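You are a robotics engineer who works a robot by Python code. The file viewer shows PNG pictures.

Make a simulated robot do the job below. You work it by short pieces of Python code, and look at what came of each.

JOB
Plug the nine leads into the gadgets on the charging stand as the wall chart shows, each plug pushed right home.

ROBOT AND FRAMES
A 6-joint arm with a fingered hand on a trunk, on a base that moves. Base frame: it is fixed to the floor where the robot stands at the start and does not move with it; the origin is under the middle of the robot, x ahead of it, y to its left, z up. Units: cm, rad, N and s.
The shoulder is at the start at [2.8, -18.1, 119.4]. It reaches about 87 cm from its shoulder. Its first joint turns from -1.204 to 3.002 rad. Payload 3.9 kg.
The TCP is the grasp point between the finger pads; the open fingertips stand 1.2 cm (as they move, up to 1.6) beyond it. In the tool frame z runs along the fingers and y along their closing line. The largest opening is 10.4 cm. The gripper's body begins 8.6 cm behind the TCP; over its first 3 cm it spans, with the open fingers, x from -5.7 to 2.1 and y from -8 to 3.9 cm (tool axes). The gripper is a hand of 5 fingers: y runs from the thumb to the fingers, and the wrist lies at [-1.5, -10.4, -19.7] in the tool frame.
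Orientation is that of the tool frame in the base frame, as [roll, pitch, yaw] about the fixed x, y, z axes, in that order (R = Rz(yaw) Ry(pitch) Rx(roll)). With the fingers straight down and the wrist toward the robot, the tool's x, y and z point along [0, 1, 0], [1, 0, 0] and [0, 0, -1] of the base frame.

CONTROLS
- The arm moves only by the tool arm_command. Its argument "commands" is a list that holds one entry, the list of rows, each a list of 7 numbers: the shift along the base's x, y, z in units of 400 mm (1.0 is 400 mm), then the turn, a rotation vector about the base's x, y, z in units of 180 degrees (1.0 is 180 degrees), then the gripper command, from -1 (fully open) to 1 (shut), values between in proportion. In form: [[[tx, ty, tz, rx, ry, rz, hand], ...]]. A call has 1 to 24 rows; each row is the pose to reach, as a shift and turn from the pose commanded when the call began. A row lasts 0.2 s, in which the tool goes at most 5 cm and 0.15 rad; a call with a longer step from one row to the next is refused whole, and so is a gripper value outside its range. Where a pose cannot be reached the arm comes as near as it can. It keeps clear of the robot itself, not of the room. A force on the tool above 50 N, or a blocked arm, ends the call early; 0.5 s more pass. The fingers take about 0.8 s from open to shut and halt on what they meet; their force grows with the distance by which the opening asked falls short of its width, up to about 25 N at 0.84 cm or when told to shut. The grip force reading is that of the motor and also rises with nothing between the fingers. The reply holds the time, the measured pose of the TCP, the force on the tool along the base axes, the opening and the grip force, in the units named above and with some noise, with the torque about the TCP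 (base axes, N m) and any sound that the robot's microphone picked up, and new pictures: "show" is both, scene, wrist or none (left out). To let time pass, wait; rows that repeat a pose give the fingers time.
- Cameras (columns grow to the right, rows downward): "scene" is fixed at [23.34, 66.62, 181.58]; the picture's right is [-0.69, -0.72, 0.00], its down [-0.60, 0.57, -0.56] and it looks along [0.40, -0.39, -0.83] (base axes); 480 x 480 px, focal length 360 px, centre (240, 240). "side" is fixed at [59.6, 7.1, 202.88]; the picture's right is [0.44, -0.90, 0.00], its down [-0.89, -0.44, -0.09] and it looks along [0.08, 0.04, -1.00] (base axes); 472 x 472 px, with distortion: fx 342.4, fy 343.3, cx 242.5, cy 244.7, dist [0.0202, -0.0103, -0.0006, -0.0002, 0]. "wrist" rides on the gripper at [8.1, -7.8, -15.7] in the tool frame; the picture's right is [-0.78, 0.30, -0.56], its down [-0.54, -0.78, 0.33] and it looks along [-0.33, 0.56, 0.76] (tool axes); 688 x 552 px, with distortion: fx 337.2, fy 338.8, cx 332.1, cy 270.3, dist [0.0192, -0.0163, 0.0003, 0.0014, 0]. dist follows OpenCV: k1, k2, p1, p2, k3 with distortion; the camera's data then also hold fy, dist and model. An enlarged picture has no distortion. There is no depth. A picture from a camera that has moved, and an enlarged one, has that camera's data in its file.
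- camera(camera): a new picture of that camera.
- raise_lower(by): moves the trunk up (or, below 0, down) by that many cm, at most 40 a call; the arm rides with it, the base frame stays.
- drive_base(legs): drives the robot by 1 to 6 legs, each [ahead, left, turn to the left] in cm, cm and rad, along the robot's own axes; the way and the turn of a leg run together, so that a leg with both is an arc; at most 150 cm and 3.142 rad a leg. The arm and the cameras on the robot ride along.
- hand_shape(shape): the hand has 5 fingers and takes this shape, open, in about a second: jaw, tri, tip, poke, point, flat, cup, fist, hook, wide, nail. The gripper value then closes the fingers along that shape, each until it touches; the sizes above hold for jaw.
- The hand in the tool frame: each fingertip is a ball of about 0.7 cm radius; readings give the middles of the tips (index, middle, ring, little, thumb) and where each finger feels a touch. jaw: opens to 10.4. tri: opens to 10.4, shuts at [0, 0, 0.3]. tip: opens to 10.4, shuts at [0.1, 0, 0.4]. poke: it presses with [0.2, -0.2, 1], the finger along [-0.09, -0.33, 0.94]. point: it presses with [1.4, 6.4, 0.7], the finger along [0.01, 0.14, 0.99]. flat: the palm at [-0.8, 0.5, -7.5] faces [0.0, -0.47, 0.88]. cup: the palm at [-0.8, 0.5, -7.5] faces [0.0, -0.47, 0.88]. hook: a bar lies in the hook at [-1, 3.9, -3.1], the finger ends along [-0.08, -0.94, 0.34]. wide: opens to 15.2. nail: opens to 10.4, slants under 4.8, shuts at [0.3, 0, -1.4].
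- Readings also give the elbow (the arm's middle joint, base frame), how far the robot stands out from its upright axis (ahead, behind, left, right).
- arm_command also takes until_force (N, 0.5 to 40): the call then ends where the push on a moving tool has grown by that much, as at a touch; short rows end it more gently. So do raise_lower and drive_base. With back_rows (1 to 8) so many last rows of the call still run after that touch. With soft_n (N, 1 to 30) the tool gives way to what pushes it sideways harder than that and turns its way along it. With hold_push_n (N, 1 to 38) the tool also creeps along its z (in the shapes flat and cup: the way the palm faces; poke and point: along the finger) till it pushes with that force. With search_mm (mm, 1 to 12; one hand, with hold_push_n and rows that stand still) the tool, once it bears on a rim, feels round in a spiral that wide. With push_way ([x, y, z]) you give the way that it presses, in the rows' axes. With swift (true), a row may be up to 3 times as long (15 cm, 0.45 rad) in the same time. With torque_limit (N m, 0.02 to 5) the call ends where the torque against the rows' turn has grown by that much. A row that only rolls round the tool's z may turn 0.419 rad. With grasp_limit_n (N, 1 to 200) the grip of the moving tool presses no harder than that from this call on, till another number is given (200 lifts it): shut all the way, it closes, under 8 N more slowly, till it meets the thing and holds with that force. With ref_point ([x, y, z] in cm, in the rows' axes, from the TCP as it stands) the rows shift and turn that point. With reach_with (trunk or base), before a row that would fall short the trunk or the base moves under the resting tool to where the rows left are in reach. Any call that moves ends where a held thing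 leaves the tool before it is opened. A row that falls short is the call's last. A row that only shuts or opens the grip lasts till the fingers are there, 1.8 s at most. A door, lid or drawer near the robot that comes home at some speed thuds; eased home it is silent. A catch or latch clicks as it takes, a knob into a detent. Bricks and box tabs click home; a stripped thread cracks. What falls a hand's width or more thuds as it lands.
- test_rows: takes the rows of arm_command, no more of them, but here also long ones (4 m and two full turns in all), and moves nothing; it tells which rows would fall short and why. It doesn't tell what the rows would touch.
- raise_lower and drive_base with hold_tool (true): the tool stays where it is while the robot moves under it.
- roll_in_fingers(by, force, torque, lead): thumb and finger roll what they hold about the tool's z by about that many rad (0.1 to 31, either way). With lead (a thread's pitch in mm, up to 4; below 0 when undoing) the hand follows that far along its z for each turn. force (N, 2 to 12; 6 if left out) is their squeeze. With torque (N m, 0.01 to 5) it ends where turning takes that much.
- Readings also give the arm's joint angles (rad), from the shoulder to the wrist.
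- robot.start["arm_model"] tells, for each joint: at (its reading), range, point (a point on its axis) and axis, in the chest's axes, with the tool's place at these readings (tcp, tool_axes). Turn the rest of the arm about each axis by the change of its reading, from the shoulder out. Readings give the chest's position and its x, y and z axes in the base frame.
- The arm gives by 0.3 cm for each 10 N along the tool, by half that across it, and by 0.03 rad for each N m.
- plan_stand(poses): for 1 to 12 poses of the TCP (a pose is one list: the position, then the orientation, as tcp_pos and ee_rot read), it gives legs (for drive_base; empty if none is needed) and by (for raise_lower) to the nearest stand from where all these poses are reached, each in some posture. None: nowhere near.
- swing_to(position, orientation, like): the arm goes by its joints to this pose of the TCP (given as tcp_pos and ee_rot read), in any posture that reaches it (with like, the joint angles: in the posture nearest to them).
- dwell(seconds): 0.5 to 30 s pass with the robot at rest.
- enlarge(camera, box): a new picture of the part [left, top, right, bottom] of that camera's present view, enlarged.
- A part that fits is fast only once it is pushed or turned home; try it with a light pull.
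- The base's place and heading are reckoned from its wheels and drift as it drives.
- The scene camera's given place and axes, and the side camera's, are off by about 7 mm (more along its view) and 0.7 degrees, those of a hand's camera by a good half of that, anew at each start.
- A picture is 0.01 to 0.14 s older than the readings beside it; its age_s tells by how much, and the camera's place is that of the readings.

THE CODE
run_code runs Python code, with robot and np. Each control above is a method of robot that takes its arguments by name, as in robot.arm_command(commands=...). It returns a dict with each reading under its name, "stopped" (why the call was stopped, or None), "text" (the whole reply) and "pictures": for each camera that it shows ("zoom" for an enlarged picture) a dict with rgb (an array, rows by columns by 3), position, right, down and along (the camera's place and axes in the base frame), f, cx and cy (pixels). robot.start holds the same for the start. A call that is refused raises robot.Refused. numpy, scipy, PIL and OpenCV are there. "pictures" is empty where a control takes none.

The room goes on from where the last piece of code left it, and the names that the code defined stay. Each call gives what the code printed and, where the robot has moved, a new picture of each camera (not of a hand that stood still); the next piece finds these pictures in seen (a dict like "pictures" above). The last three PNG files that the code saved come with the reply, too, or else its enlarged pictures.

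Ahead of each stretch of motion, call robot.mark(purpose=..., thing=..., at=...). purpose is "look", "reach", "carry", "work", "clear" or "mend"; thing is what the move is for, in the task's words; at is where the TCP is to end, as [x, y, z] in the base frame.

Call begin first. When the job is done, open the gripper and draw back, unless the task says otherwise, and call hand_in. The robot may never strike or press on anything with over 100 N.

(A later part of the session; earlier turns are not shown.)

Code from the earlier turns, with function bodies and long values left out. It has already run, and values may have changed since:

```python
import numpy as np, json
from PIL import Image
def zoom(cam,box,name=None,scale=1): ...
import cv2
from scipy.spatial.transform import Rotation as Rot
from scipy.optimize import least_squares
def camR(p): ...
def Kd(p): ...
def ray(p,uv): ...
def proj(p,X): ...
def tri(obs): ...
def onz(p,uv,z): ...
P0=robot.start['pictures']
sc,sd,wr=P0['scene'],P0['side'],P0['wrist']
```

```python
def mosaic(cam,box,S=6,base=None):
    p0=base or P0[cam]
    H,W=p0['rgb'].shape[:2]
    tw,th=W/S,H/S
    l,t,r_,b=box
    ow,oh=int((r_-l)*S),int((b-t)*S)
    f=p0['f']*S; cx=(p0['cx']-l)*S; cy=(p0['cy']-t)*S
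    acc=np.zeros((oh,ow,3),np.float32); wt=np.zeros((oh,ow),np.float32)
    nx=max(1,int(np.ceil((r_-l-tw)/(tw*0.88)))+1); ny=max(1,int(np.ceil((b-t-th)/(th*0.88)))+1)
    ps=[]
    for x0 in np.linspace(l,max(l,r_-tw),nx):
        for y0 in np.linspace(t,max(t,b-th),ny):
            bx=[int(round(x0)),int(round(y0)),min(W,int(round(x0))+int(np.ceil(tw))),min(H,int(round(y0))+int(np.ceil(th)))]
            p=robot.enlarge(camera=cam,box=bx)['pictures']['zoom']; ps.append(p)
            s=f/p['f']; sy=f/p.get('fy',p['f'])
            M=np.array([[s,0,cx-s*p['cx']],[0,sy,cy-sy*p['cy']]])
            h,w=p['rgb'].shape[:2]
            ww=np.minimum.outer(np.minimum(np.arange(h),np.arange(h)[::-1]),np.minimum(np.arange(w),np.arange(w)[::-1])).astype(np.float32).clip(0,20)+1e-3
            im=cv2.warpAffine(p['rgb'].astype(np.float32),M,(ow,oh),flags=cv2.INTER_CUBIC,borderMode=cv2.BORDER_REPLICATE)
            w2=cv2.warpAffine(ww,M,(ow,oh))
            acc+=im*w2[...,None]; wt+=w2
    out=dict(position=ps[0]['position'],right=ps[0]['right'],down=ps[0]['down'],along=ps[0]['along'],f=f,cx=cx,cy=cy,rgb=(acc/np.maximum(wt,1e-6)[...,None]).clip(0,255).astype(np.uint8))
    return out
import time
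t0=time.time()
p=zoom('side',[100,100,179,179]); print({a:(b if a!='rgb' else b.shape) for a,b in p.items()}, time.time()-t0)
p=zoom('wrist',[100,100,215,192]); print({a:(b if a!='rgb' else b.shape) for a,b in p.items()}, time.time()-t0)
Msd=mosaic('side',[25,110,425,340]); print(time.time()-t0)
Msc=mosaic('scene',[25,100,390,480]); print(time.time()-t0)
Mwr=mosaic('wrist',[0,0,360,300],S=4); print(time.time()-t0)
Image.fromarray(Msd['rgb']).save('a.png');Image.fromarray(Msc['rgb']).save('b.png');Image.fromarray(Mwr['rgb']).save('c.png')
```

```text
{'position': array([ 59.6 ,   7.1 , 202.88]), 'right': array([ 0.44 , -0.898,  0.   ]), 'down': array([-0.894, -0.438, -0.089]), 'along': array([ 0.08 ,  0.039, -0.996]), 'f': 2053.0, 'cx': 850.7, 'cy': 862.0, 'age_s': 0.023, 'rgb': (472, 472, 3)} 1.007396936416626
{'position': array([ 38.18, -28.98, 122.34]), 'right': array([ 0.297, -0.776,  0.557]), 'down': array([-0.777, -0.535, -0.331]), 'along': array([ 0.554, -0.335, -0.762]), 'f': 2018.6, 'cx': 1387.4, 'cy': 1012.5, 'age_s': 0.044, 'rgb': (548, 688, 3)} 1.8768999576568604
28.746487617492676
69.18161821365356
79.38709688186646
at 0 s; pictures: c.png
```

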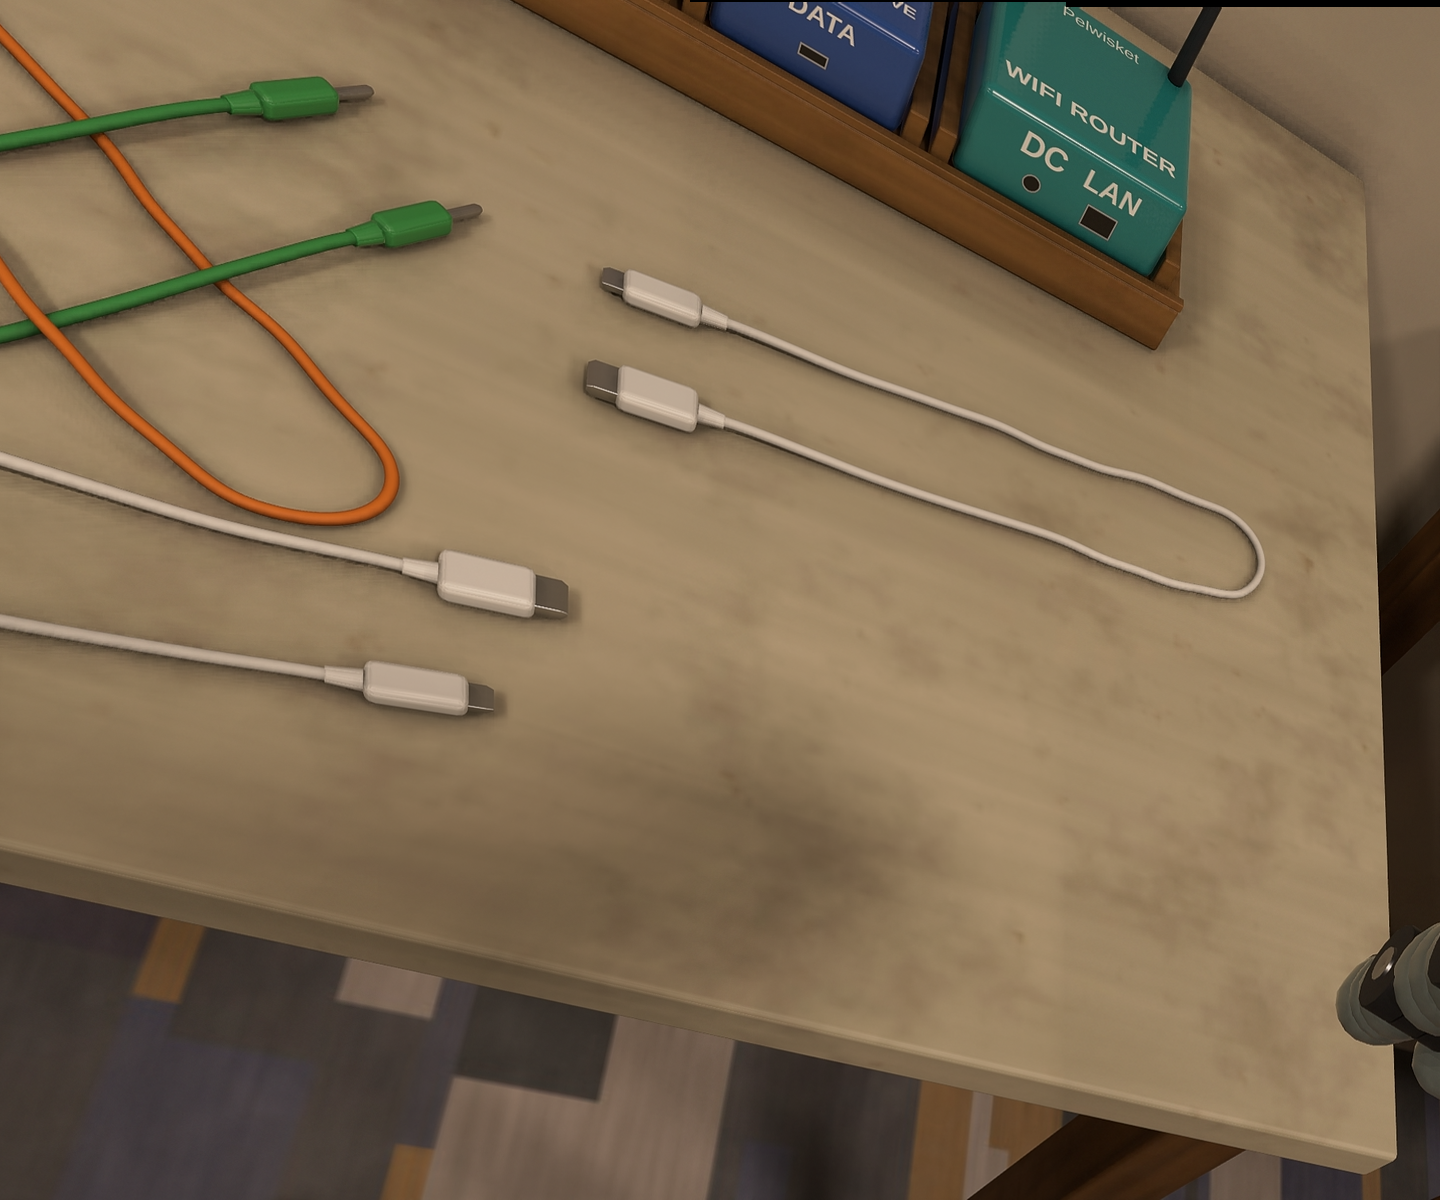

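```python
import pickle
pickle.dump((Msd,Msc,Mwr),open('mos0.pkl','wb'))
def rect(p,O,U,V,ur,vr,ppc):
    # image: columns along U from ur[0]..ur[1], rows along V from vr[0]..vr[1]
    us=ur[0]+(np.arange(int(abs(ur[1]-ur[0])*ppc))+.5)/ppc*np.sign(ur[1]-ur[0])
    vs=vr[0]+(np.arange(int(abs(vr[1]-vr[0])*ppc))+.5)/ppc*np.sign(vr[1]-vr[0])
    X=np.array(O,float)+us[None,:,None]*np.array(U,float)+vs[:,None,None]*np.array(V,float)
    uv=projf(p,X.reshape(-1,3)).reshape(len(vs),len(us),2).astype(np.float32)-.5
    return cv2.remap(p['rgb'],uv[...,0],uv[...,1],cv2.INTER_LINEAR)
def projf(p,X):
    c=(np.atleast_2d(X)-np.array(p['position']))@camR(p)
    z=np.maximum(c[:,2],1e-3)
    x=c[:,0]/z;y=c[:,1]/z
    d=p.get('dist')
    if d is not None:
        r2=x*x+y*y; bad=r2>3.0; k=1+d[0]*r2+d[1]*r2*r2+d[4]*r2**3
        x,y=x*k+2*d[2]*x*y+d[3]*(r2+2*x*x),y*k+d[2]*(r2+2*y*y)+2*d[3]*x*y
        x=np.where(bad,1e3,x)
    return np.stack([p['f']*x+p['cx'],p.get('fy',p['f'])*y+p['cy']],1)
th0=0.379
N0=np.array([np.cos(th0),np.sin(th0),0]); U0=np.array([np.sin(th0),-np.cos(th0),0]); Z=np.array([0,0,1.])
ims=[rect(m,[0,0,78.5],U0,N0,(-62,82),(112,38),8) for m in (Msd,Msc,Mwr)]
Image.fromarray(np.vstack(ims[:2])).save('a.png')
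Image.fromarray(ims[2]).save('b.png')
```

```text
at 0 s; pictures: a.png, b.png
```

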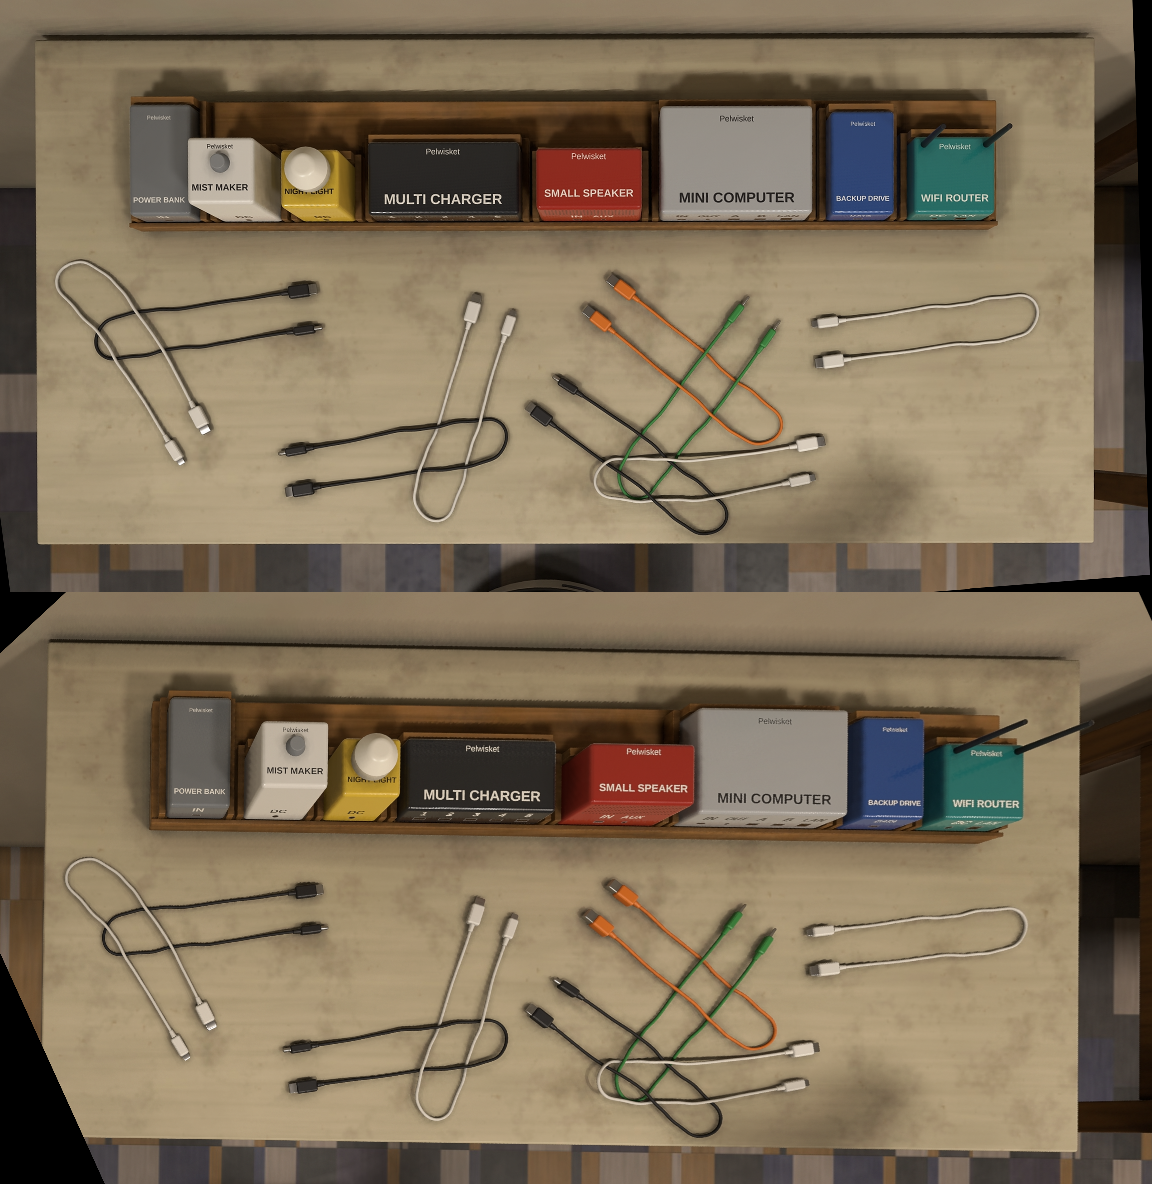

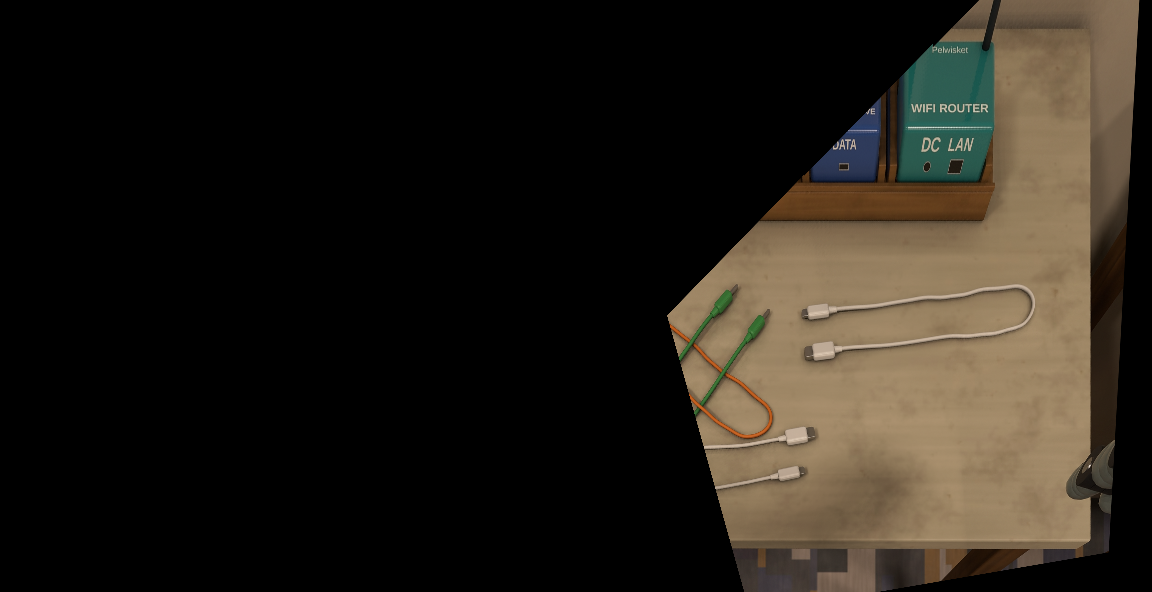

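```python
def g(im): 
    a=cv2.cvtColor(im,cv2.COLOR_RGB2GRAY).astype(np.float32); return a
def match(A,B,search_c=None):
    r=cv2.matchTemplate(B.astype(np.float32),A.astype(np.float32),cv2.TM_CCOEFF_NORMED)
    _,mx,_,(x,y)=cv2.minMaxLoc(r)
    dx=dy=0
    if 0<x<r.shape[1]-1: dx=.5*(r[y,x-1]-r[y,x+1])/(r[y,x-1]-2*r[y,x]+r[y,x+1])
    if 0<y<r.shape[0]-1: dy=.5*(r[y-1,x]-r[y+1,x])/(r[y-1,x]-2*r[y,x]+r[y+1,x])
    return x+dx-(r.shape[1]-1)/2,y+dy-(r.shape[0]-1)/2,mx
def corr(pa,pb,X,U,V,hw,hh,s,ppc=16):
    A=rect(pa,X,U,V,(-hw,hw),(-hh,hh),ppc);B=rect(pb,X,U,V,(-hw-s,hw+s),(-hh-s,hh+s),ppc)
    dx,dy,mx=match(A,B)
    Xb=X+U*dx/ppc+V*dy/ppc
    return projf(pa,X)[0],projf(pb,Xb)[0],mx
def rp(x,y): return np.array([0,0,78.5])+U0*(-62+x/8)+N0*(112-y/8)
feats=[(302,289,79.2),(305,328,79.2),(200,417,79.2),(174,451,79.2),(295,449,79.2),(301,489,79.2),(472,308,79.2),(509,323,79.2),(622,286,79.2),(598,319,79.2),(566,383,79.2),(540,413,79.2),(735,313,79.2),(767,337,79.2),(827,321,79.2),(831,360,79.2),(809,442,79.2),(801,479,79.2),(76,268,78.7),(437,512,78.7),(1028,308,78.7),(706,525,78.7),(768,436,78.7),(500,440,78.7),
(158,117,85.5),(158,200,85.5),(220,187,92),(442,152,86),(442,199,86),(588,156,88),(588,193,88),(736,118,87),(736,197,87),(862,124,86),(862,198,86),(954,146,86),(954,198,86)]
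OB=[]
for x,y,z in feats:
    X=rp(x,y); o=Msd['position']; X=o+(X-o)*(z-o[2])/(X[2]-o[2])
    a,b,m=corr(Msd,Msc,X,U0,N0,2.5,2.5 if z<80 else 1.2,2.5 if z<80 else 3.5)
    ob={'sd':a}
    if m>.7: ob['sc']=b
    uv=projf(Mwr,X)[0]; m2=None
    if 60<uv[0]<1400 and 30<uv[1]<1100:
        a,c,m2=corr(Msd,Mwr,X,U0,N0,2.2,2.2 if z<80 else 1.0,2.5 if z<80 else 3.5)
        if m2>.65: ob['wr']=c
    print(x,y,round(m,2),m2)
    if len(ob)>1: OB.append((X,ob,z))
```

```text
302 289 0.96 None
305 328 0.94 None
200 417 0.75 None
174 451 0.73 None
295 449 0.95 None
301 489 0.96 None
472 308 0.82 None
509 323 0.83 None
622 286 0.69 None
598 319 0.69 None
566 383 0.88 None
540 413 0.92 None
735 313 0.93 0.808922290802002
767 337 0.94 0.8397373557090759
827 321 0.89 0.5025029182434082
831 360 0.9 0.5601105690002441
809 442 0.88 0.5978123545646667
801 479 0.91 0.635636031627655
76 268 0.84 None
437 512 0.65 None
1028 308 0.51 0.6849707961082458
706 525 0.91 None
768 436 0.93 0.5265329480171204
500 440 0.87 None
158 117 0.9 None
158 200 0.87 None
220 187 0.76 None
442 152 0.85 None
442 199 0.9 None
588 156 0.87 None
588 193 0.87 None
736 118 0.77 None
736 197 0.9 None
862 124 0.8 None
862 198 0.75 None
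954 146 0.81 0.6475470662117004
954 198 0.83 0.9221408367156982
at 0 s; pictures: none, as the robot has not moved
```

```python
OB=[]
for x,y,z in feats:
    X=rp(x,y); o=Msd['position']; X=o+(X-o)*(z-o[2])/(X[2]-o[2])
    a,b,m=corr(Msd,Msc,X,U0,N0,2.5,2.5 if z<80 else 1.2,2.5 if z<80 else 3.5)
    ob={'sd':a}
    if m>.5: ob['sc']=b
    uv=projf(Mwr,X)[0]
    if 60<uv[0]<1400 and 30<uv[1]<1100:
        a,c,m2=corr(Msd,Mwr,X,U0,N0,2.2,2.2 if z<80 else 1.0,2.5 if z<80 else 3.5)
        if m2>.5: ob['wr']=c
    if len(ob)>1: OB.append((X,ob,z))
for (a,b,c) in [((36,40),(49,642-592),None),((1094,38),(1080,661-592),(1091,29)),((1093,542),(1077,1149-592),(1090,541))]:
    ob={'sd':projf(Msd,rp(*a))[0],'sc':projf(Msc,rp(*b))[0]}
    if c: ob['wr']=projf(Mwr,rp(*c))[0]
    OB.append((rp(*a),ob,78.5))
def adj(p,d):
    q=dict(p); R=Rot.from_rotvec(d[3:6]).as_matrix()@camR(p)
    q['position']=np.array(p['position'])+d[:3]; q['right'],q['down'],q['along']=R.T; return q
CM={'sd':Msd,'sc':Msc,'wr':Mwr}; keys=list(CM)
def res(v):
    cs={k:adj(CM[k],v[6*i:6*i+6]) for i,k in enumerate(keys)}
    zt=v[18]; Xs=v[19:].reshape(-1,3); r=[]
    for i,k in enumerate(keys):
        s=.55 if k=='wr' else 1
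        r+=list(v[6*i:6*i+3]/(0.5*s))+list(v[6*i+3:6*i+6]/(0.008*s))
    for X,(X0,ob,z) in zip(Xs,OB):
        for k,uv in ob.items(): r+=list((projf(cs[k],X)[0]-uv)/(2.0 if k!='wr' else 4))
        if z<80: r.append((X[2]-(zt+z-78.5))/0.15)
    return np.array(r)
v0=np.r_[np.zeros(18),78.5,np.array([o[0] for o in OB]).ravel()]
s=least_squares(res,v0,loss='soft_l1')
print(s.x[:18].reshape(3,6),s.x[18],s.cost,len(s.fun))
cov=np.linalg.inv(s.jac.T@s.jac); print('sd zt',np.sqrt(cov[18,18]))
Xs=s.x[19:].reshape(-1,3)
for X,o in zip(Xs,OB): print(round(X@U0,2),round(X@N0,2),round(X[2],2),list(o[1]))
Dsd,Dsc,Dwr=s.x[:18].reshape(3,6)
```

```text
[[ 0.143  0.266 -0.871  0.     0.006 -0.008]
 [-0.215 -0.066  1.111 -0.001 -0.008  0.008]
 [ 0.018 -0.052 -0.007  0.002 -0.    -0.002]] 80.13286875606889 16.620166275876112 229
sd zt 0.46555349666488305
-23.76 75.31 80.72 ['sd', 'sc']
-23.31 70.55 80.79 ['sd', 'sc']
-36.11 59.82 80.87 ['sd', 'sc']
-39.36 55.7 80.84 ['sd', 'sc']
-24.73 55.83 80.75 ['sd', 'sc']
-24.07 50.93 80.74 ['sd', 'sc']
-2.86 72.85 80.85 ['sd', 'sc']
1.61 70.98 80.83 ['sd', 'sc']
15.43 75.31 80.85 ['sd', 'sc']
12.48 71.32 80.86 ['sd', 'sc']
8.45 63.59 80.79 ['sd', 'sc']
5.21 59.98 80.76 ['sd', 'sc']
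29.17 71.94 80.63 ['sd', 'sc', 'wr']
33.06 68.97 80.64 ['sd', 'sc', 'wr']
40.27 70.88 80.84 ['sd', 'sc', 'wr']
40.73 66.14 80.89 ['sd', 'sc', 'wr']
37.98 56.19 80.86 ['sd', 'sc', 'wr']
36.99 51.68 80.83 ['sd', 'sc', 'wr']
-51.24 78.19 80.41 ['sd', 'sc']
-7.31 48.04 80.45 ['sd', 'sc']
64.93 72.39 80.4 ['sd', 'sc', 'wr']
25.46 46.15 80.36 ['sd', 'sc']
33.11 57.02 80.43 ['sd', 'sc', 'wr']
0.41 56.71 80.4 ['sd', 'sc']
-38.13 94.49 86.83 ['sd', 'sc']
-38.23 84.91 86.83 ['sd', 'sc']
-28.63 84.88 92.82 ['sd', 'sc']
-5.27 90.11 86.99 ['sd', 'sc']
-5.32 84.71 86.98 ['sd', 'sc']
11.67 88.76 89.76 ['sd', 'sc']
11.64 84.6 89.76 ['sd', 'sc']
28.66 93.63 87.32 ['sd', 'sc']
28.59 84.56 87.34 ['sd', 'sc']
43.29 93.0 86.72 ['sd', 'sc']
43.23 84.46 86.72 ['sd', 'sc']
53.79 90.3 86.96 ['sd', 'sc', 'wr']
53.75 84.31 86.96 ['sd', 'sc', 'wr']
-56.03 106.12 80.16 ['sd', 'sc']
73.26 105.19 80.15 ['sd', 'sc', 'wr']
72.87 43.71 80.13 ['sd', 'sc', 'wr']
at 0 s; pictures: none, as the robot has not moved
```

```python
th=0.3722
N=np.array([np.cos(th),np.sin(th),0]); U=np.array([np.sin(th),-np.cos(th),0])
def W(u,n,z): return u*U+n*N+z*Z
def T(X): X=np.array(X); return np.array([X@U,X@N,X[...,2]]).T
Asd,Asc,Awr=adj(Msd,Dsd),adj(Msc,Dsc),adj(Mwr,Dwr)
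def grid(im,ur,vr,ppc,step=1,lab=5,col=(0,255,255)):
    im=im.copy()
    for u in np.arange(np.ceil(min(ur)/step)*step,max(ur),step):
        x=int(abs(u-ur[0])*ppc); big=abs(u/lab-round(u/lab))<1e-6
        cv2.line(im,(x,0),(x,12 if big else 5),col,1)
        if big: cv2.putText(im,'%g'%round(u,2),(x+2,24),0,.45,col,1)
    for v in np.arange(np.ceil(min(vr)/step)*step,max(vr),step):
        y=int(abs(v-vr[0])*ppc); big=abs(v/lab-round(v/lab))<1e-6
        cv2.line(im,(0,y),(12 if big else 5,y),col,1)
        if big: cv2.putText(im,'%g'%round(v,2),(14,y+4),0,.45,col,1)
    return im
# router sockets: wrist vs scene
for nf in (82.6,83.0,83.4):
    a=rect(Awr,W(0,nf,0),U,Z,(38,60),(89,79),25); b=rect(Asc,W(0,nf,0),U,Z,(38,60),(89,79),25)
    row=np.hstack([grid(a,(38,60),(89,79),25),grid(b,(38,60),(89,79),25)])
    out=row if nf==82.6 else np.vstack([out,row])
Image.fromarray(out).save('a.png')
rows=[grid(rect(Asc,W(0,83,0),U,Z,ur,(94,79),25),ur,(94,79),25) for ur in [(-45,10),(5,60)]]
Image.fromarray(np.vstack(rows)).save('b.png')
```

```text
at 0 s; pictures: a.png, b.png
```

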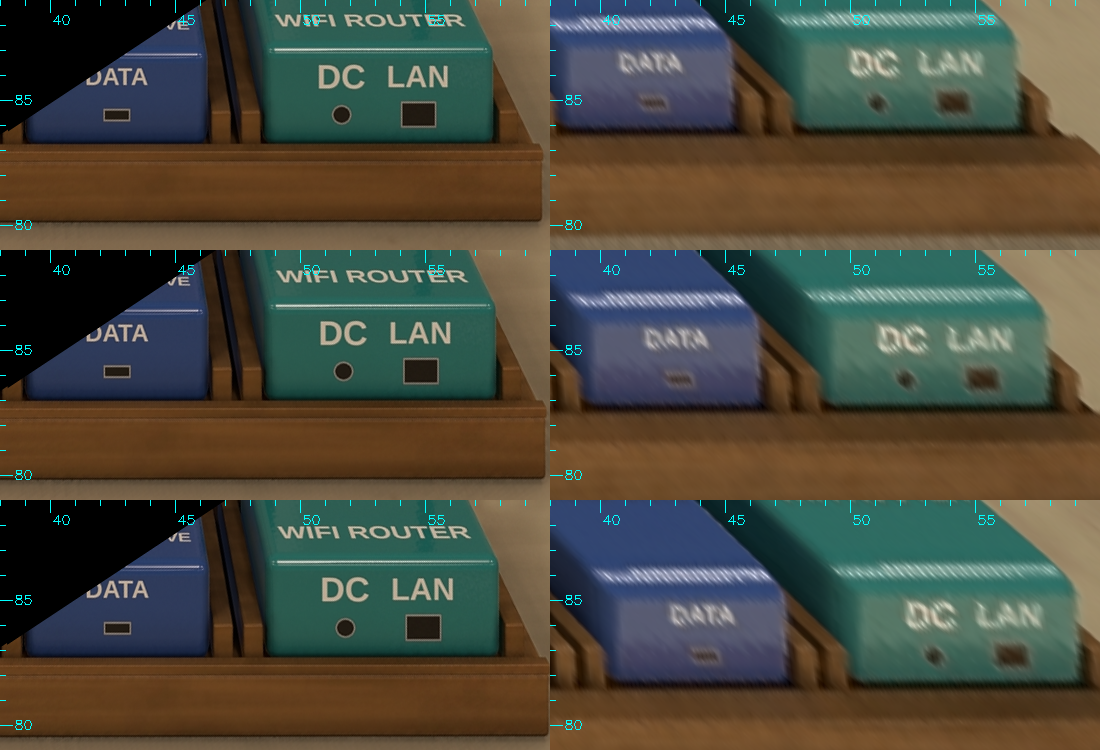

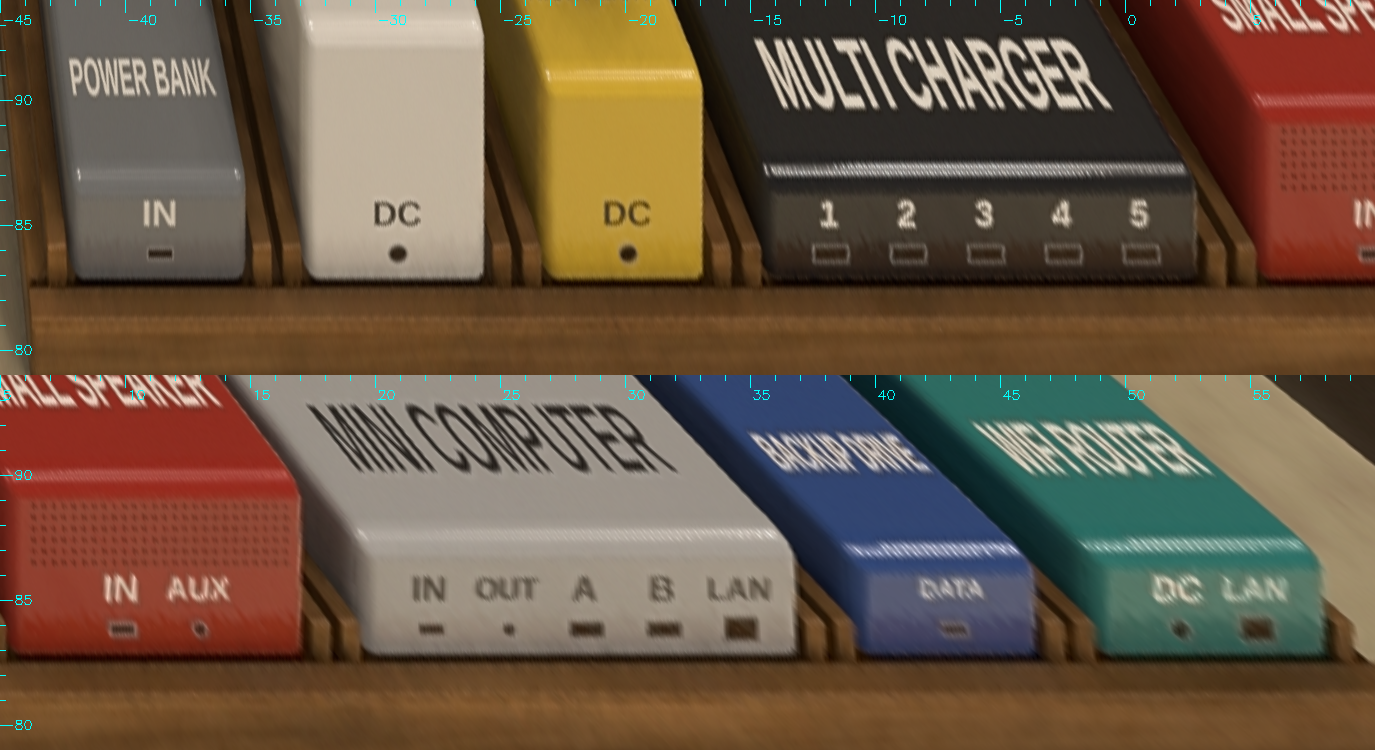

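```python
plugs0={'W1A':(-36.5,59.6,-153),'W1C':(-39.7,55.4,-153),'B1A':(-24.3,75.1,-85),'B1D':(-23.8,70.4,-85),'B2D':(-25.1,55.7,97),'B2A':(-24.4,50.8,95),'W2A':(-3.4,72.8,-15),'W2C':(1.1,71.0,-17),'O1':(14.9,75.4,52),'O2':(12,71.4,52),'B3D':(8,63.6,52),'B3A':(4.8,60,52),'G1':(28.7,72.1,-35),'G2':(32.6,69.2,-35),'W3A':(37.6,56.4,-85),'W3C':(36.6,51.9,-82),'W4C':(39.8,71.2,94),'W4A':(40.3,66.4,94)}
def dirv(a): a=np.radians(a); return N*np.cos(a)-U*np.sin(a)
tiles=[]
for k,(u,n,a) in plugs0.items():
    d=dirv(a); r_=np.cross(d,Z)
    im=rect(Asd,W(u,n,80.9),r_,d,(-2,2),(3,-3),50); im=grid(im,(-2,2),(3,-3),50,.5,1); cv2.putText(im,k,(120,290),0,.6,(255,0,0),2); tiles.append(im)
Image.fromarray(np.vstack([np.hstack(tiles[i*6:i*6+6]) for i in range(3)])).save('a.png')
zoom('side',[110,290,430,472],'b.png',2)
zoom('scene',[300,80,480,480],'c.png',2)
```

```text
at 0 s; pictures: a.png, b.png, c.png
```

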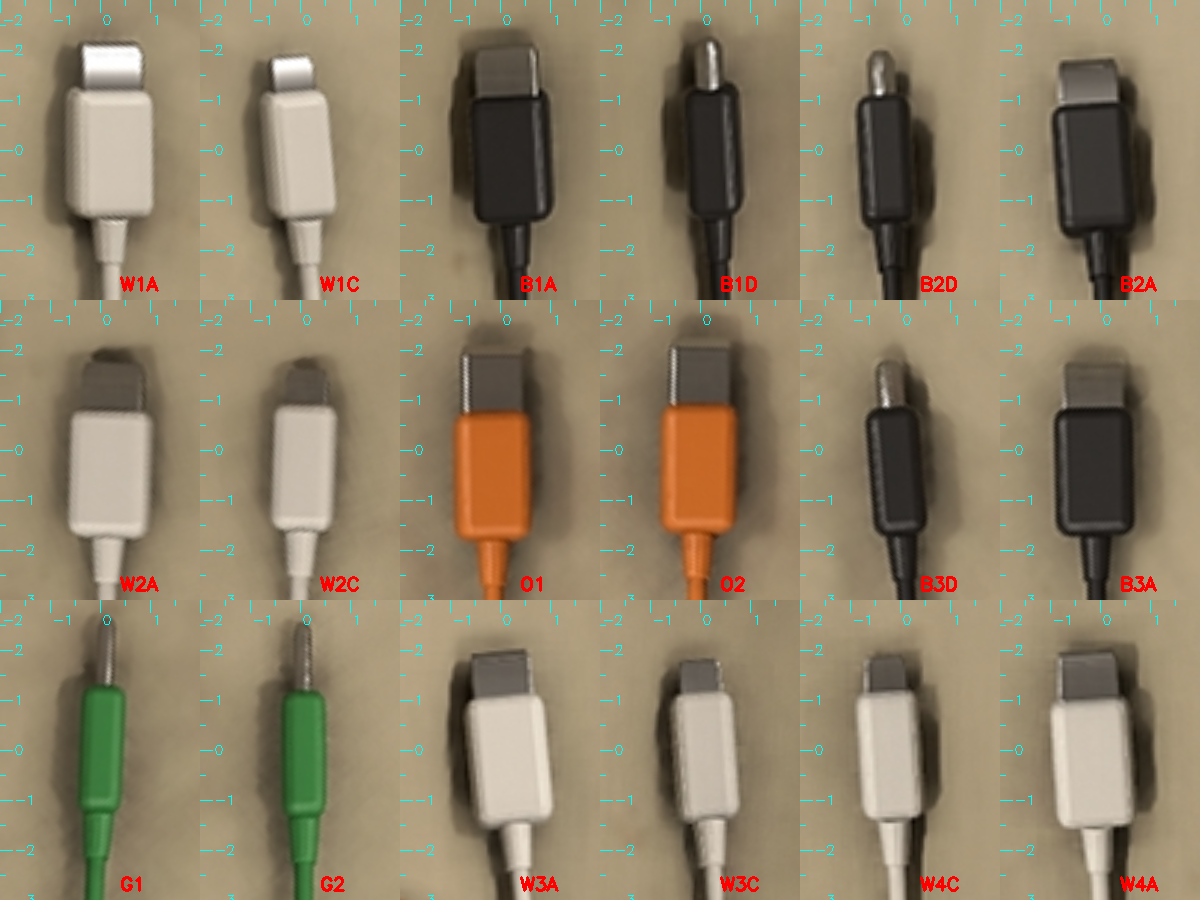

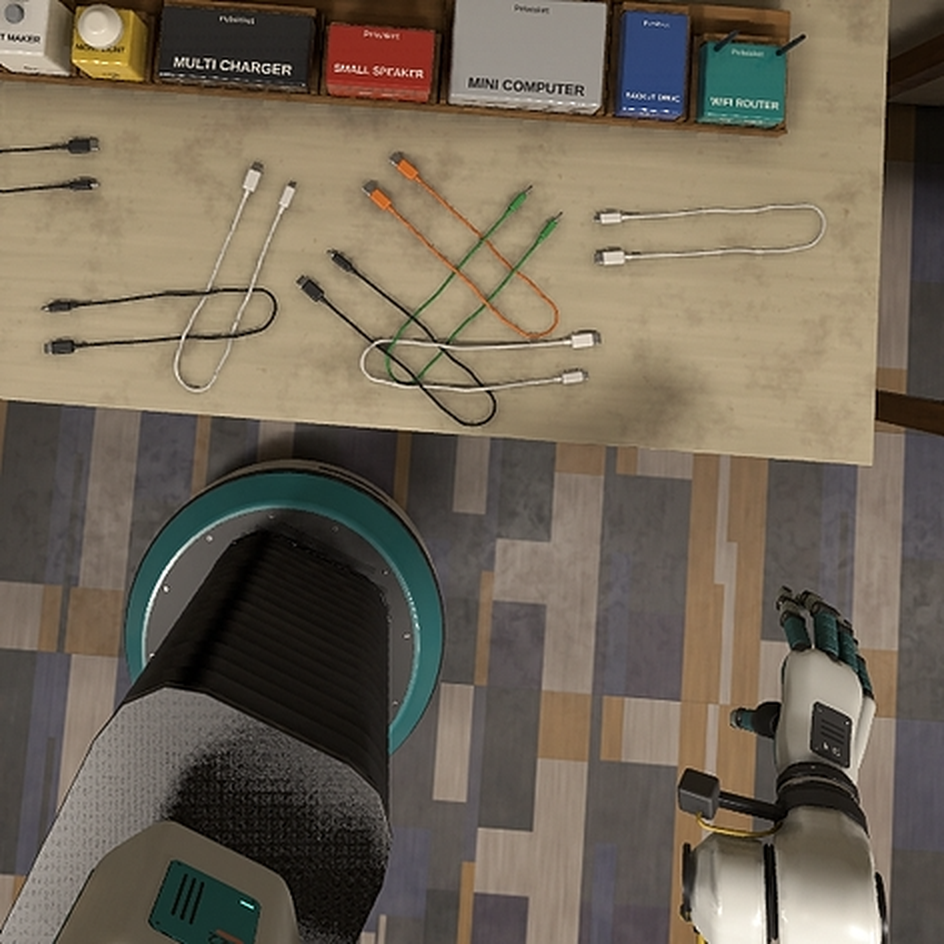

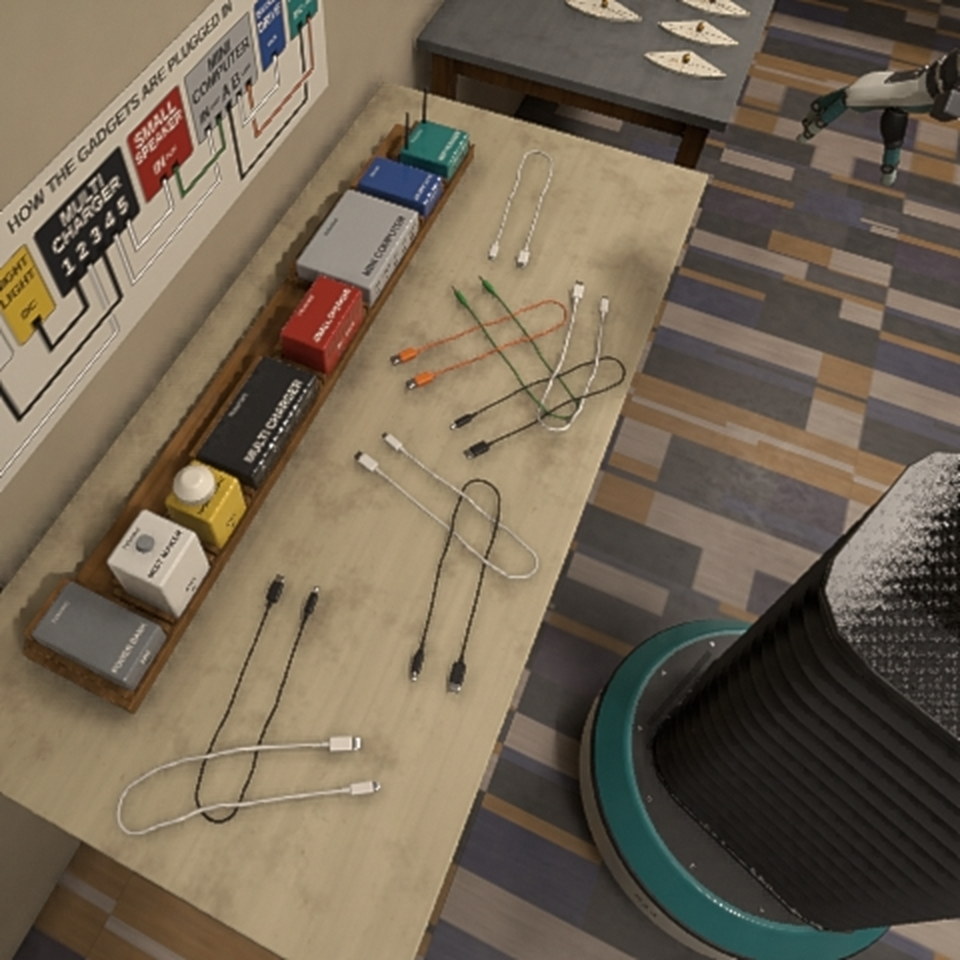

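```python
AM=robot.start['arm_model']
JI=[0,1,3,4,5,6]
q0=np.array(AM['at']); JR=np.array(AM['range']); JP=np.array(AM['point'],float); JA=np.array(AM['axis'],float)
for i in JI: JA[i]/=np.linalg.norm(JA[i])
def orth(R):
    u,s,vt=np.linalg.svd(R); return u@vt
TC0=np.array(AM['tcp'],float); TR0=orth(np.array(AM['tool_axes']).T)
def skew(a): return np.array([[0,-a[2],a[1]],[a[2],0,-a[0]],[-a[1],a[0],0]])
JK={i:skew(JA[i]) for i in JI}; JK2={i:JK[i]@JK[i] for i in JI}; I3=np.eye(3)
def fk(q,full=False):
    R=I3;t=np.zeros(3);ax=[];pt=[]
    for i in JI:
        ax.append(R@JA[i]);pt.append(R@JP[i]+t)
        d=q[i]-q0[i]; Ri=I3+np.sin(d)*JK[i]+(1-np.cos(d))*JK2[i]
        t=t+R@(JP[i]-Ri@JP[i]); R=R@Ri
    p=R@TC0+t; Rt=R@TR0
    return (p,Rt,np.array(ax),np.array(pt)) if full else (p,Rt)
def rv(R):
    return cv2.Rodrigues(R)[0].ravel()
def ik(p,R,q,it=60):
    q=np.array(q,float)
    for _ in range(it):
        pc,Rc,ax,pt=fk(q,True)
        e=np.r_[(p-pc)/30,rv(R@Rc.T)]
        if np.linalg.norm(e)<1e-4: break
        J=np.vstack([np.cross(ax,pc-pt).T/30,ax.T])
        dq=np.linalg.solve(J.T@J+1e-3*np.eye(6),J.T@e)
        m=np.abs(dq).max()
        if m>.4: dq*=.4/m
        q[JI]+=dq; q=np.clip(q,JR[:,0],JR[:,1])
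    return q,np.linalg.norm(e)
def margin(q): return min(min(q[i]-JR[i,0],JR[i,1]-q[i]) for i in JI)
CH0=np.array(robot.start['chest position']); CR0=orth(np.array(robot.start['chest axes']).T)
def Rz(a): return Rot.from_euler('z',a).as_matrix()
def chest(u,n,hd,dz=0):
    R=Rz(th+hd); return W(u,n,0)+R@(CH0-[0.14,-0.12,0])+[0,0,dz],R@CR0
def toolR(alpha,lam,opt='P'):
    d=dirv(alpha); l=np.radians(lam)
    z=-Z*np.cos(l)+d*np.sin(l); x=d*np.cos(l)+Z*np.sin(l)
    if opt=='M': x=-x
    return np.array([x,np.cross(z,x),z]).T
rng=np.random.default_rng(0)
def allik(p,R,ch,n=14):
    c,Rc=ch; pl=Rc.T@(p-c); Rl=Rc.T@R; out=[]
    for k in range(n):
        s=q0 if k==0 else JR[:,0]+rng.random(7)*(JR[:,1]-JR[:,0])
        q,e=ik(pl,Rl,s,40)
        if e<2e-3 and not any(np.abs(q-o).max()<.05 for o in out): out.append(q)
    return sorted(out,key=lambda q:-margin(q))
print(fk(q0), CH0+CR0@TC0)
for hd in (0,.5,-.5):
  for al in (0,97,50,-40,-85,-153):
    ch=chest(0,18,hd,5)
    sols=allik(W(10,80 if al==0 else 62,84 if al==0 else 81),toolR(al,25),ch,20)
    print(hd,al,[ (np.round(q[JI],2).tolist(),round(margin(q),2)) for q in sols[:3]])
```

```text
(array([ 47.59, -36.35,  -9.48]), array([[ 0.001,  0.998,  0.067],
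       [ 1.   , -0.   , -0.006],
       [-0.006,  0.067, -0.998]])) [ 45.785 -36.615 106.882]
0 0 [([0.62, -0.31, 1.28, 2.19, 1.5, -1.41], np.float64(0.09))]
0 97 [([0.05, -0.11, 2.0, 0.34, -1.36, 0.02], np.float64(0.29))]
0 50 []
0 -40 []
0 -85 []
0 -153 []
0.5 0 [([0.41, 0.06, 1.41, -0.71, -1.69, 2.09], np.float64(0.32)), ([0.39, 0.34, 1.66, 2.68, 1.87, -1.19], np.float64(0.13))]
0.5 97 [([-0.59, 0.74, 2.2, 0.27, -0.71, 1.1], np.float64(0.31)), ([-0.57, 1.3, 2.06, -2.71, 0.48, -1.65], np.float64(0.15))]
0.5 50 [([-0.38, 0.02, 2.18, -0.49, -1.15, 1.43], np.float64(0.33))]
0.5 -40 []
0.5 -85 []
0.5 -153 [([0.34, 0.61, 1.16, -1.95, 1.99, 1.62], np.float64(0.02))]
-0.5 0 []
-0.5 97 [([0.23, -0.31, 1.52, -2.76, 1.35, 2.64], np.float64(0.09))]
-0.5 50 []
-0.5 -40 []
-0.5 -85 []
-0.5 -153 []
at 0 s; pictures: none, as the robot has not moved
```

```python
def bfk(Q):
    n=len(Q);R=np.tile(I3,(n,1,1));t=np.zeros((n,3));ax=np.zeros((n,6,3));pt=np.zeros((n,6,3))
    for k,i in enumerate(JI):
        ax[:,k]=R@JA[i];pt[:,k]=R@JP[i]+t
        d=Q[:,i]-q0[i]; Ri=I3+np.sin(d)[:,None,None]*JK[i]+(1-np.cos(d))[:,None,None]*JK2[i]
        t=t+np.einsum('nij,nj->ni',R,JP[i]-Ri@JP[i]); R=R@Ri
    return R@TC0+t,R@TR0,ax,pt
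def bik(P,Rt,Q,it=40):
    Q=Q.copy()
    for _ in range(it):
        pc,Rc,ax,pt=bfk(Q)
        e=np.c_[(P-pc)/30,Rot.from_matrix(Rt@Rc.transpose(0,2,1)).as_rotvec()]
        Jt=np.concatenate([np.cross(ax,pc[:,None]-pt)/30,ax],2)
        dq=np.linalg.solve(Jt@Jt.transpose(0,2,1)+1e-3*np.eye(6),(Jt@e[...,None]))[...,0]
        dq*=np.minimum(1,.5/np.maximum(np.abs(dq).max(1),1e-9))[:,None]
        Q[:,JI]+=dq; Q=np.clip(Q,JR[:,0],JR[:,1])
    return Q,np.linalg.norm(e,axis=1)
def bmargin(Q): return np.minimum(Q[:,JI]-JR[JI,0],JR[JI,1]-Q[:,JI]).min(1)
SEEDS=np.array([[.4,.5,0,1.4,a,b,c] for a,b,c in [(0,-1.3,0),(-1.2,-1.4,2),(1.2,-1.4,-2),(-2.4,-1.4,2.3),(2.4,-1.4,-2.3),(2.2,1.4,-1.2),(-2.2,1.4,1.2),(.5,1.4,0),(-1,1.4,0)]])
def best(P,Rt):
    n=len(P); m=np.full(n,-1.); Qb=np.zeros((n,7))
    for s in SEEDS:
        Q,e=bik(P,Rt,np.tile(s,(n,1)),30); mm=np.where(e<3e-3,bmargin(Q),-1)
        k=mm>m; m[k]=mm[k]; Qb[k]=Q[k]
    return m,Qb
xs=np.arange(85,19,-5);ys=np.arange(30,-81,-5)
def rmap(phi,lam,opt,dz,z=82):
    R=Rz(-th)@toolR(phi,lam,opt)
    P=np.array([[x,y,z-dz] for x in xs for y in ys],float)
    m,Q=best((P-CH0)@CR0,np.tile(CR0.T@R,(len(P),1,1)))
    m=m.reshape(len(xs),len(ys)); b=(Q[:,5]>0).reshape(m.shape)
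    return [''.join(('.' if v<0 else '-' if v<.15 else ('+' if bb else '#')) for v,bb in zip(r,rb)) for r,rb in zip(m,b)]
def show(cfgs):
    ms=[rmap(*c) for c in cfgs]
    print('    '+' '.join(str(c).ljust(len(ys)) for c in cfgs))
    for i,x in enumerate(xs): print('%3d '%x+' '.join(m[i] for m in ms))
t0=time.time()
print('columns y from 30 to -80')
for lam in (0,25):
    show([(phi,lam,'P',0) for phi in (135,90,45,0,-45,-90)])
    show([(phi,lam,'P',0) for phi in (-135,180)])
print(time.time()-t0)
```

```text
columns y from 30 to -80
    (135, 0, 'P', 0)        (90, 0, 'P', 0)         (45, 0, 'P', 0)         (0, 0, 'P', 0)          (-45, 0, 'P', 0)        (-90, 0, 'P', 0)       
 85 ....................... ....................... ....................... ....................... ....................... .......................
 80 ....................... ....................... ....................... ....................... ....................... .......................
 75 ....................... ....................... ....................... ....................... ....................... .......................
 70 ......#####............ .....---#######........ .......+++#####........ ....................... ....................... .......................
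 65 .....--+######......... ....--.--########...... ......--++#######...... ..........+++++........ ....................... .......................
 60 ......-+++++++##....... ........-#########..... .......-++#########.... .......---#######-..... ....................... .......................
 55 ......-+++++++++#...... ........-##########.... ........-+-#########... ........---########.... .............---....... .......................
 50 ......-++++++++++#..... .........-##########... ........-+-##########.. .........--#########... ...............--#..... .......................
 45 ......-++++++++####.... .........-###########.. .........+-###########. .........--#---######.. .................-#.... .......................
 40 .......+++++++++###.... ..........#####...+##.. .........--###########. ...........-----######. ..................-#... .......................
 35 .......++++++....+##... ..........--#.......##. .........---###......## ..........------++##### ..................--#.. .......................
 30 .......++++........#... ...........-.........#. ...........---........# ............---++....+# .................--+##. .......................
 25 .......---.........+#.. .....................+. ....................... ............#-+.......+ ................-++++## ....................-..
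 20 ....................#.. ....................... ....................... ............--+........ .....................+# ..............-+..+--..
    (-135, 0, 'P', 0)       (180, 0, 'P', 0)       
 85 ....................... .......................
 80 ....................... .......................
 75 ....................... .......................
 70 ....................... .......................
 65 ....................... .......................
 60 ....................... ....-++++++#...........
 55 ......-+---............ ..--++++++++++.........
 50 ....--................. ...--++++++++++-.......
 45 ...-................... ....-++++++++++-+......
 40 ....................... .....----+++++##--.....
 35 ....................... .....---++++#####-.....
 30 ................-...... .....---++++++++##-....
 25 ............-####-..... .......-++++......#-...
 20 .........--++.....#.... ......--+++........#...
    (135, 25, 'P', 0)       (90, 25, 'P', 0)        (45, 25, 'P', 0)        (0, 25, 'P', 0)         (-45, 25, 'P', 0)       (-90, 25, 'P', 0)      
 85 ....................... ....................... ....................... ....................... ....................... .......................
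 80 ....................... ....................... ....................... ....................... ....................... .......................
 75 ....................... ....................... ......+-######......... ....................... ....................... .......................
 70 ....................... .....--######.......... .....----#######....... ........++++####....... ....................... .......................
 65 ....................... .....--########........ ......---#########..... .......--+++######..... ....................... .......................
 60 ...++++++++#........... ......-#########....... ......----#########.... ........-+++########... .........--#####+...... .......................
 55 ..--+++++++++#......... .......-#########...... .......-.-##########... .........-++#########.. .........----######.... .......................
 50 ..--+++++++++++........ .......-##########..... .......---###########.. .........-++##########. ..........-----#####-.. .......................
 45 ...-++++++++++++....... ........###########.... ........-.######+####.. ..........++########### ...........------####-. .................-.....
 40 ....-+++++++####+...... ........-####++++##.... ........-.-###.....+##. ..........-+########### ...........-------####. ..................--...
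 35 ....-++++++++#####..... ........---#......+#... ........-.---........#. ..........--####.....+# ............-....-##### ...................-#..
 30 .....+++++++++++##..... ..........-........#... ............-........+. ............###........ ...........--...-++++## ....................-#.
 25 .....++++++......##.... ..........-........+... ....................... ............---........ ............--..+.....+ ...................--#.
 20 .....-++++........#.... ....................... ....................... ............--......... .............-.+....... ................++++++#
    (-135, 25, 'P', 0)      (180, 25, 'P', 0)      
 85 ....................... .......................
 80 ....................... .......................
 75 ....................... .......................
 70 ....................... .......................
 65 ....................... .......................
 60 ....................... .......................
 55 ....................... .......................
 50 ....................... ....+++-----...........
 45 ....................... ..--+--................
 40 ....................... ...--..................
 35 ....................... .......................
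 30 ....................... ..........-----........
 25 ................-...... .........--#####-......
 20 ...............+....... .........-+++#++#-.....
9.61436152458191
at 0 s; pictures: none, as the robot has not moved
```

```python
for dz in (15,):
  for lam in (15,30,45):
    show([(phi,lam,'P',dz) for phi in (90,0,-30,-60,-90,-120)])
for dz in (0,12):
  for lam in (25,45):
    show([(phi,lam,'M',dz) for phi in (30,0,-30,-60,-110,-170)])
```

```text
.......
 60 ...-++++++++#.......... ...--+++++++++#........ .......-++##+++##...... ........--#########.... ........---########.... .......................
 55 ..--++++++++++#........ ....-+++++++++++#...... .......-++++++++##..... .........-##########... ..........-#########... ........----####+......
 50 ...--+++++++++--....... ....--+++++++++#+...... .......-++++++++###.... ..........######++###.. ..........--#########.. .........-----#####....
 45 ....-+++++++++---...... .....-++++++++####..... .......-+++++++++###... ..........-#####+++##.. ...........-##########. ...........-----####...
 40 ....---+++++####-...... .....-+++++++++####.... .......-++++++...++#... ..........-####....+##. ...........-########### ..........-....--####..
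 35 .....--++++++####-..... ......+++++++....+#.... .......-++++.......+#.. ..........---........#. ............#####....## ................--####.
 30 .....--++++++...+#-.... ......+++++.......+#... .......-----........#.. ............-........+. ............###.......+ ...........-....--+####
 25 .....--++++......+#.... ......---++........#... ....................+.. ......................# ............---........ ...........-....-+.+###
 20 ......-+++........+.... .......---.........+... ....................... ......................# ....................... ............-..-......#
    (30, 45, 'M', 0)        (0, 45, 'M', 0)         (-30, 45, 'M', 0)       (-60, 45, 'M', 0)       (-110, 45, 'M', 0)      (-170, 45, 'M', 0)     
 85 ....................... ....................... ....................... ....................... ....................... .......................
 80 ....................... ....................... ....................... ....................... ....................... .......................
 75 ....................... ......#####............ ......--##++##......... ........-######........ ....................... .......................
 70 ....................... ...-+++++++###......... .......-###+++##....... ........--########..... ....................... .......................
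 65 ...+++++++##........... ...--++++++++##........ ........-###+++###..... .........-#########.... .........--######...... .......................
 60 .---+++++++++#......... ...--+++++++++##....... ........-#####+####.... .........--#########... ........---########.... .......................
 55 ..--++++++++++#........ ....-++++++++####...... ........-+##+++++##.... ..........-##########.. ..........--#########.. .......................
 50 ...-+++++++#####....... .....-+++++++++###..... ........-+#+++++++##... ...........#######+###. ...........-##########. ...........---#-.......
 45 ....-+++++######-...... .....-++++++++++++#.... ........-++++++++++##.. ...........-######++##. ...........-########### ..............--##.....
 40 ....-++++++++++##...... ......++++++++.++++.... ........--+++#.....+#.. ...........-####.....## ............-########## ...............--###...
 35 ....-++++++++++++-..... ......++++++......+#... ........----#.......+.. ...........--##.......# ............-########## .................-###..
 30 .....++++++.....++..... ......+++++.......-+... ........-............#. ............--........+ ............-#####....# ..................-###.
 25 .....+++++.......+..... ......---+-........+... .....................-. .............-......... .............####...... ..................--###
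 20 .....-++++........-.... .......--..........+... ........-............+. ............-.......... .............###....... ..................-+###
    (30, 25, 'M', 12)       (0, 25, 'M', 12)        (-30, 25, 'M', 12)      (-60, 25, 'M', 12)      (-110, 25, 'M', 12)     (-170, 25, 'M', 12)    
 85 ....................... ....................... ....................... ....................... ....................... .......................
 80 ....................... ....................... ....................... ....................... ....................... .......................
 75 ....................... ....................... ....................... ....................... ....................... .......................
 70 ....................... ....................... ........###............ ........#####.......... ....................... .......................
 65 ....................... ......#####............ ......-+++++##......... .......--#######....... .........++###-........ .......................
 60 ......###.............. ...-+++++++##.......... ......--+++++###....... ........-########...... .......--++######...... .......................
 55 ...-+++++++#........... ..--+++++++++##........ .......-++++++###...... ........--########..... .......----########.... .......................
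 50 ..--+++++++++#......... ...--+++++++++##....... .......-+++++++###..... .........-#########.... ........---#########... ........--######+......
 45 ...-+++++++++++........ ....-+++++++++###...... .......-++++++++###.... .........-######+###... .........--##########.. .......----#######-....
 40 ...--+++++++++++....... ....-+++++++++####..... .......-+++++++++##.... ..........#####+++###.. ..........--##########. ........---#########...
 35 ....-++++++++###+...... .....-+++++++++###..... .......-++++++++++##... ..........######+++##.. ..........--##########. .........--##########..
 30 ....-+++++++#####-..... .....-++++++++++++#.... ......--+++++++++++#... ..........-#####+-++#.. ..........--########### .........---##########.
 25 .....+++++++++++++..... .....-++++++++++++#.... .......+++++++-..+++... ..........-####....++.. ..........-+########### ..........--##########.
 20 .....-++++++++++++..... ......+++++++...+++.... .......+++++-.....++... ..........-##-......+#. ..........--#####...-.# ..........--###########
    (30, 45, 'M', 12)       (0, 45, 'M', 12)        (-30, 45, 'M', 12)      (-60, 45, 'M', 12)      (-110, 45, 'M', 12)     (-170, 45, 'M', 12)    
 85 ....................... ....................... ....................... ....................... ....................... .......................
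 80 ....................... ....................... ....................... ....................... ....................... .......................
 75 ....................... ....................... ....................... ....................... ....................... .......................
 70 ....................... .......###............. ......+++++###......... .........#####......... ....................... .......................
 65 ....................... ....++++++###.......... .......-+++++###....... ......---########...... ....................... .......................
 60 ...-++++###............ ..--++++++++###........ .......-++++++###...... ........--########..... ..........+#####-...... .......................
 55 ..-+++++++++#.......... ...--++++++++###....... .......-+++++++###..... .........-#########.... ........---#######-.... .......................
 50 ..--++++++++++......... ....-++++++++++##...... .......--+++++++###.... .........--#########... .........--#########... .......................
 45 ...-+++++++++++........ ....-++++++++++++...... .......--++++++++##.... ..........-######+###.. ..........--#########.. ..........-###+........
 40 ...-++++++++++++....... .....-+++++++++++#..... ......--+++++++++++#... ..........-######++##.. ...........-##########. .........----####+.....
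 35 ....-+++++++++++....... .....-++++++++++++..... .......+++++++++++++... ...........#######-++#. ...........-##########- ..........-----####....
 30 ....-++++++++++++...... .....-++++++++++++..... .......-+++++++#++++... ...........########+++. ...........-########### ..........------####...
 25 ....-++++++++++++-..... ......+++++++++++++.... .......-++#++##--#++... ...........#########++. ............-########## ..........-------####..
 20 ....-++++++++++++-..... ......+++++++---+++.... ........+++#--...-++... .........-####--...-++. ...........--########## ...........------#####.
at 0 s; pictures: none, as the robot has not moved
```

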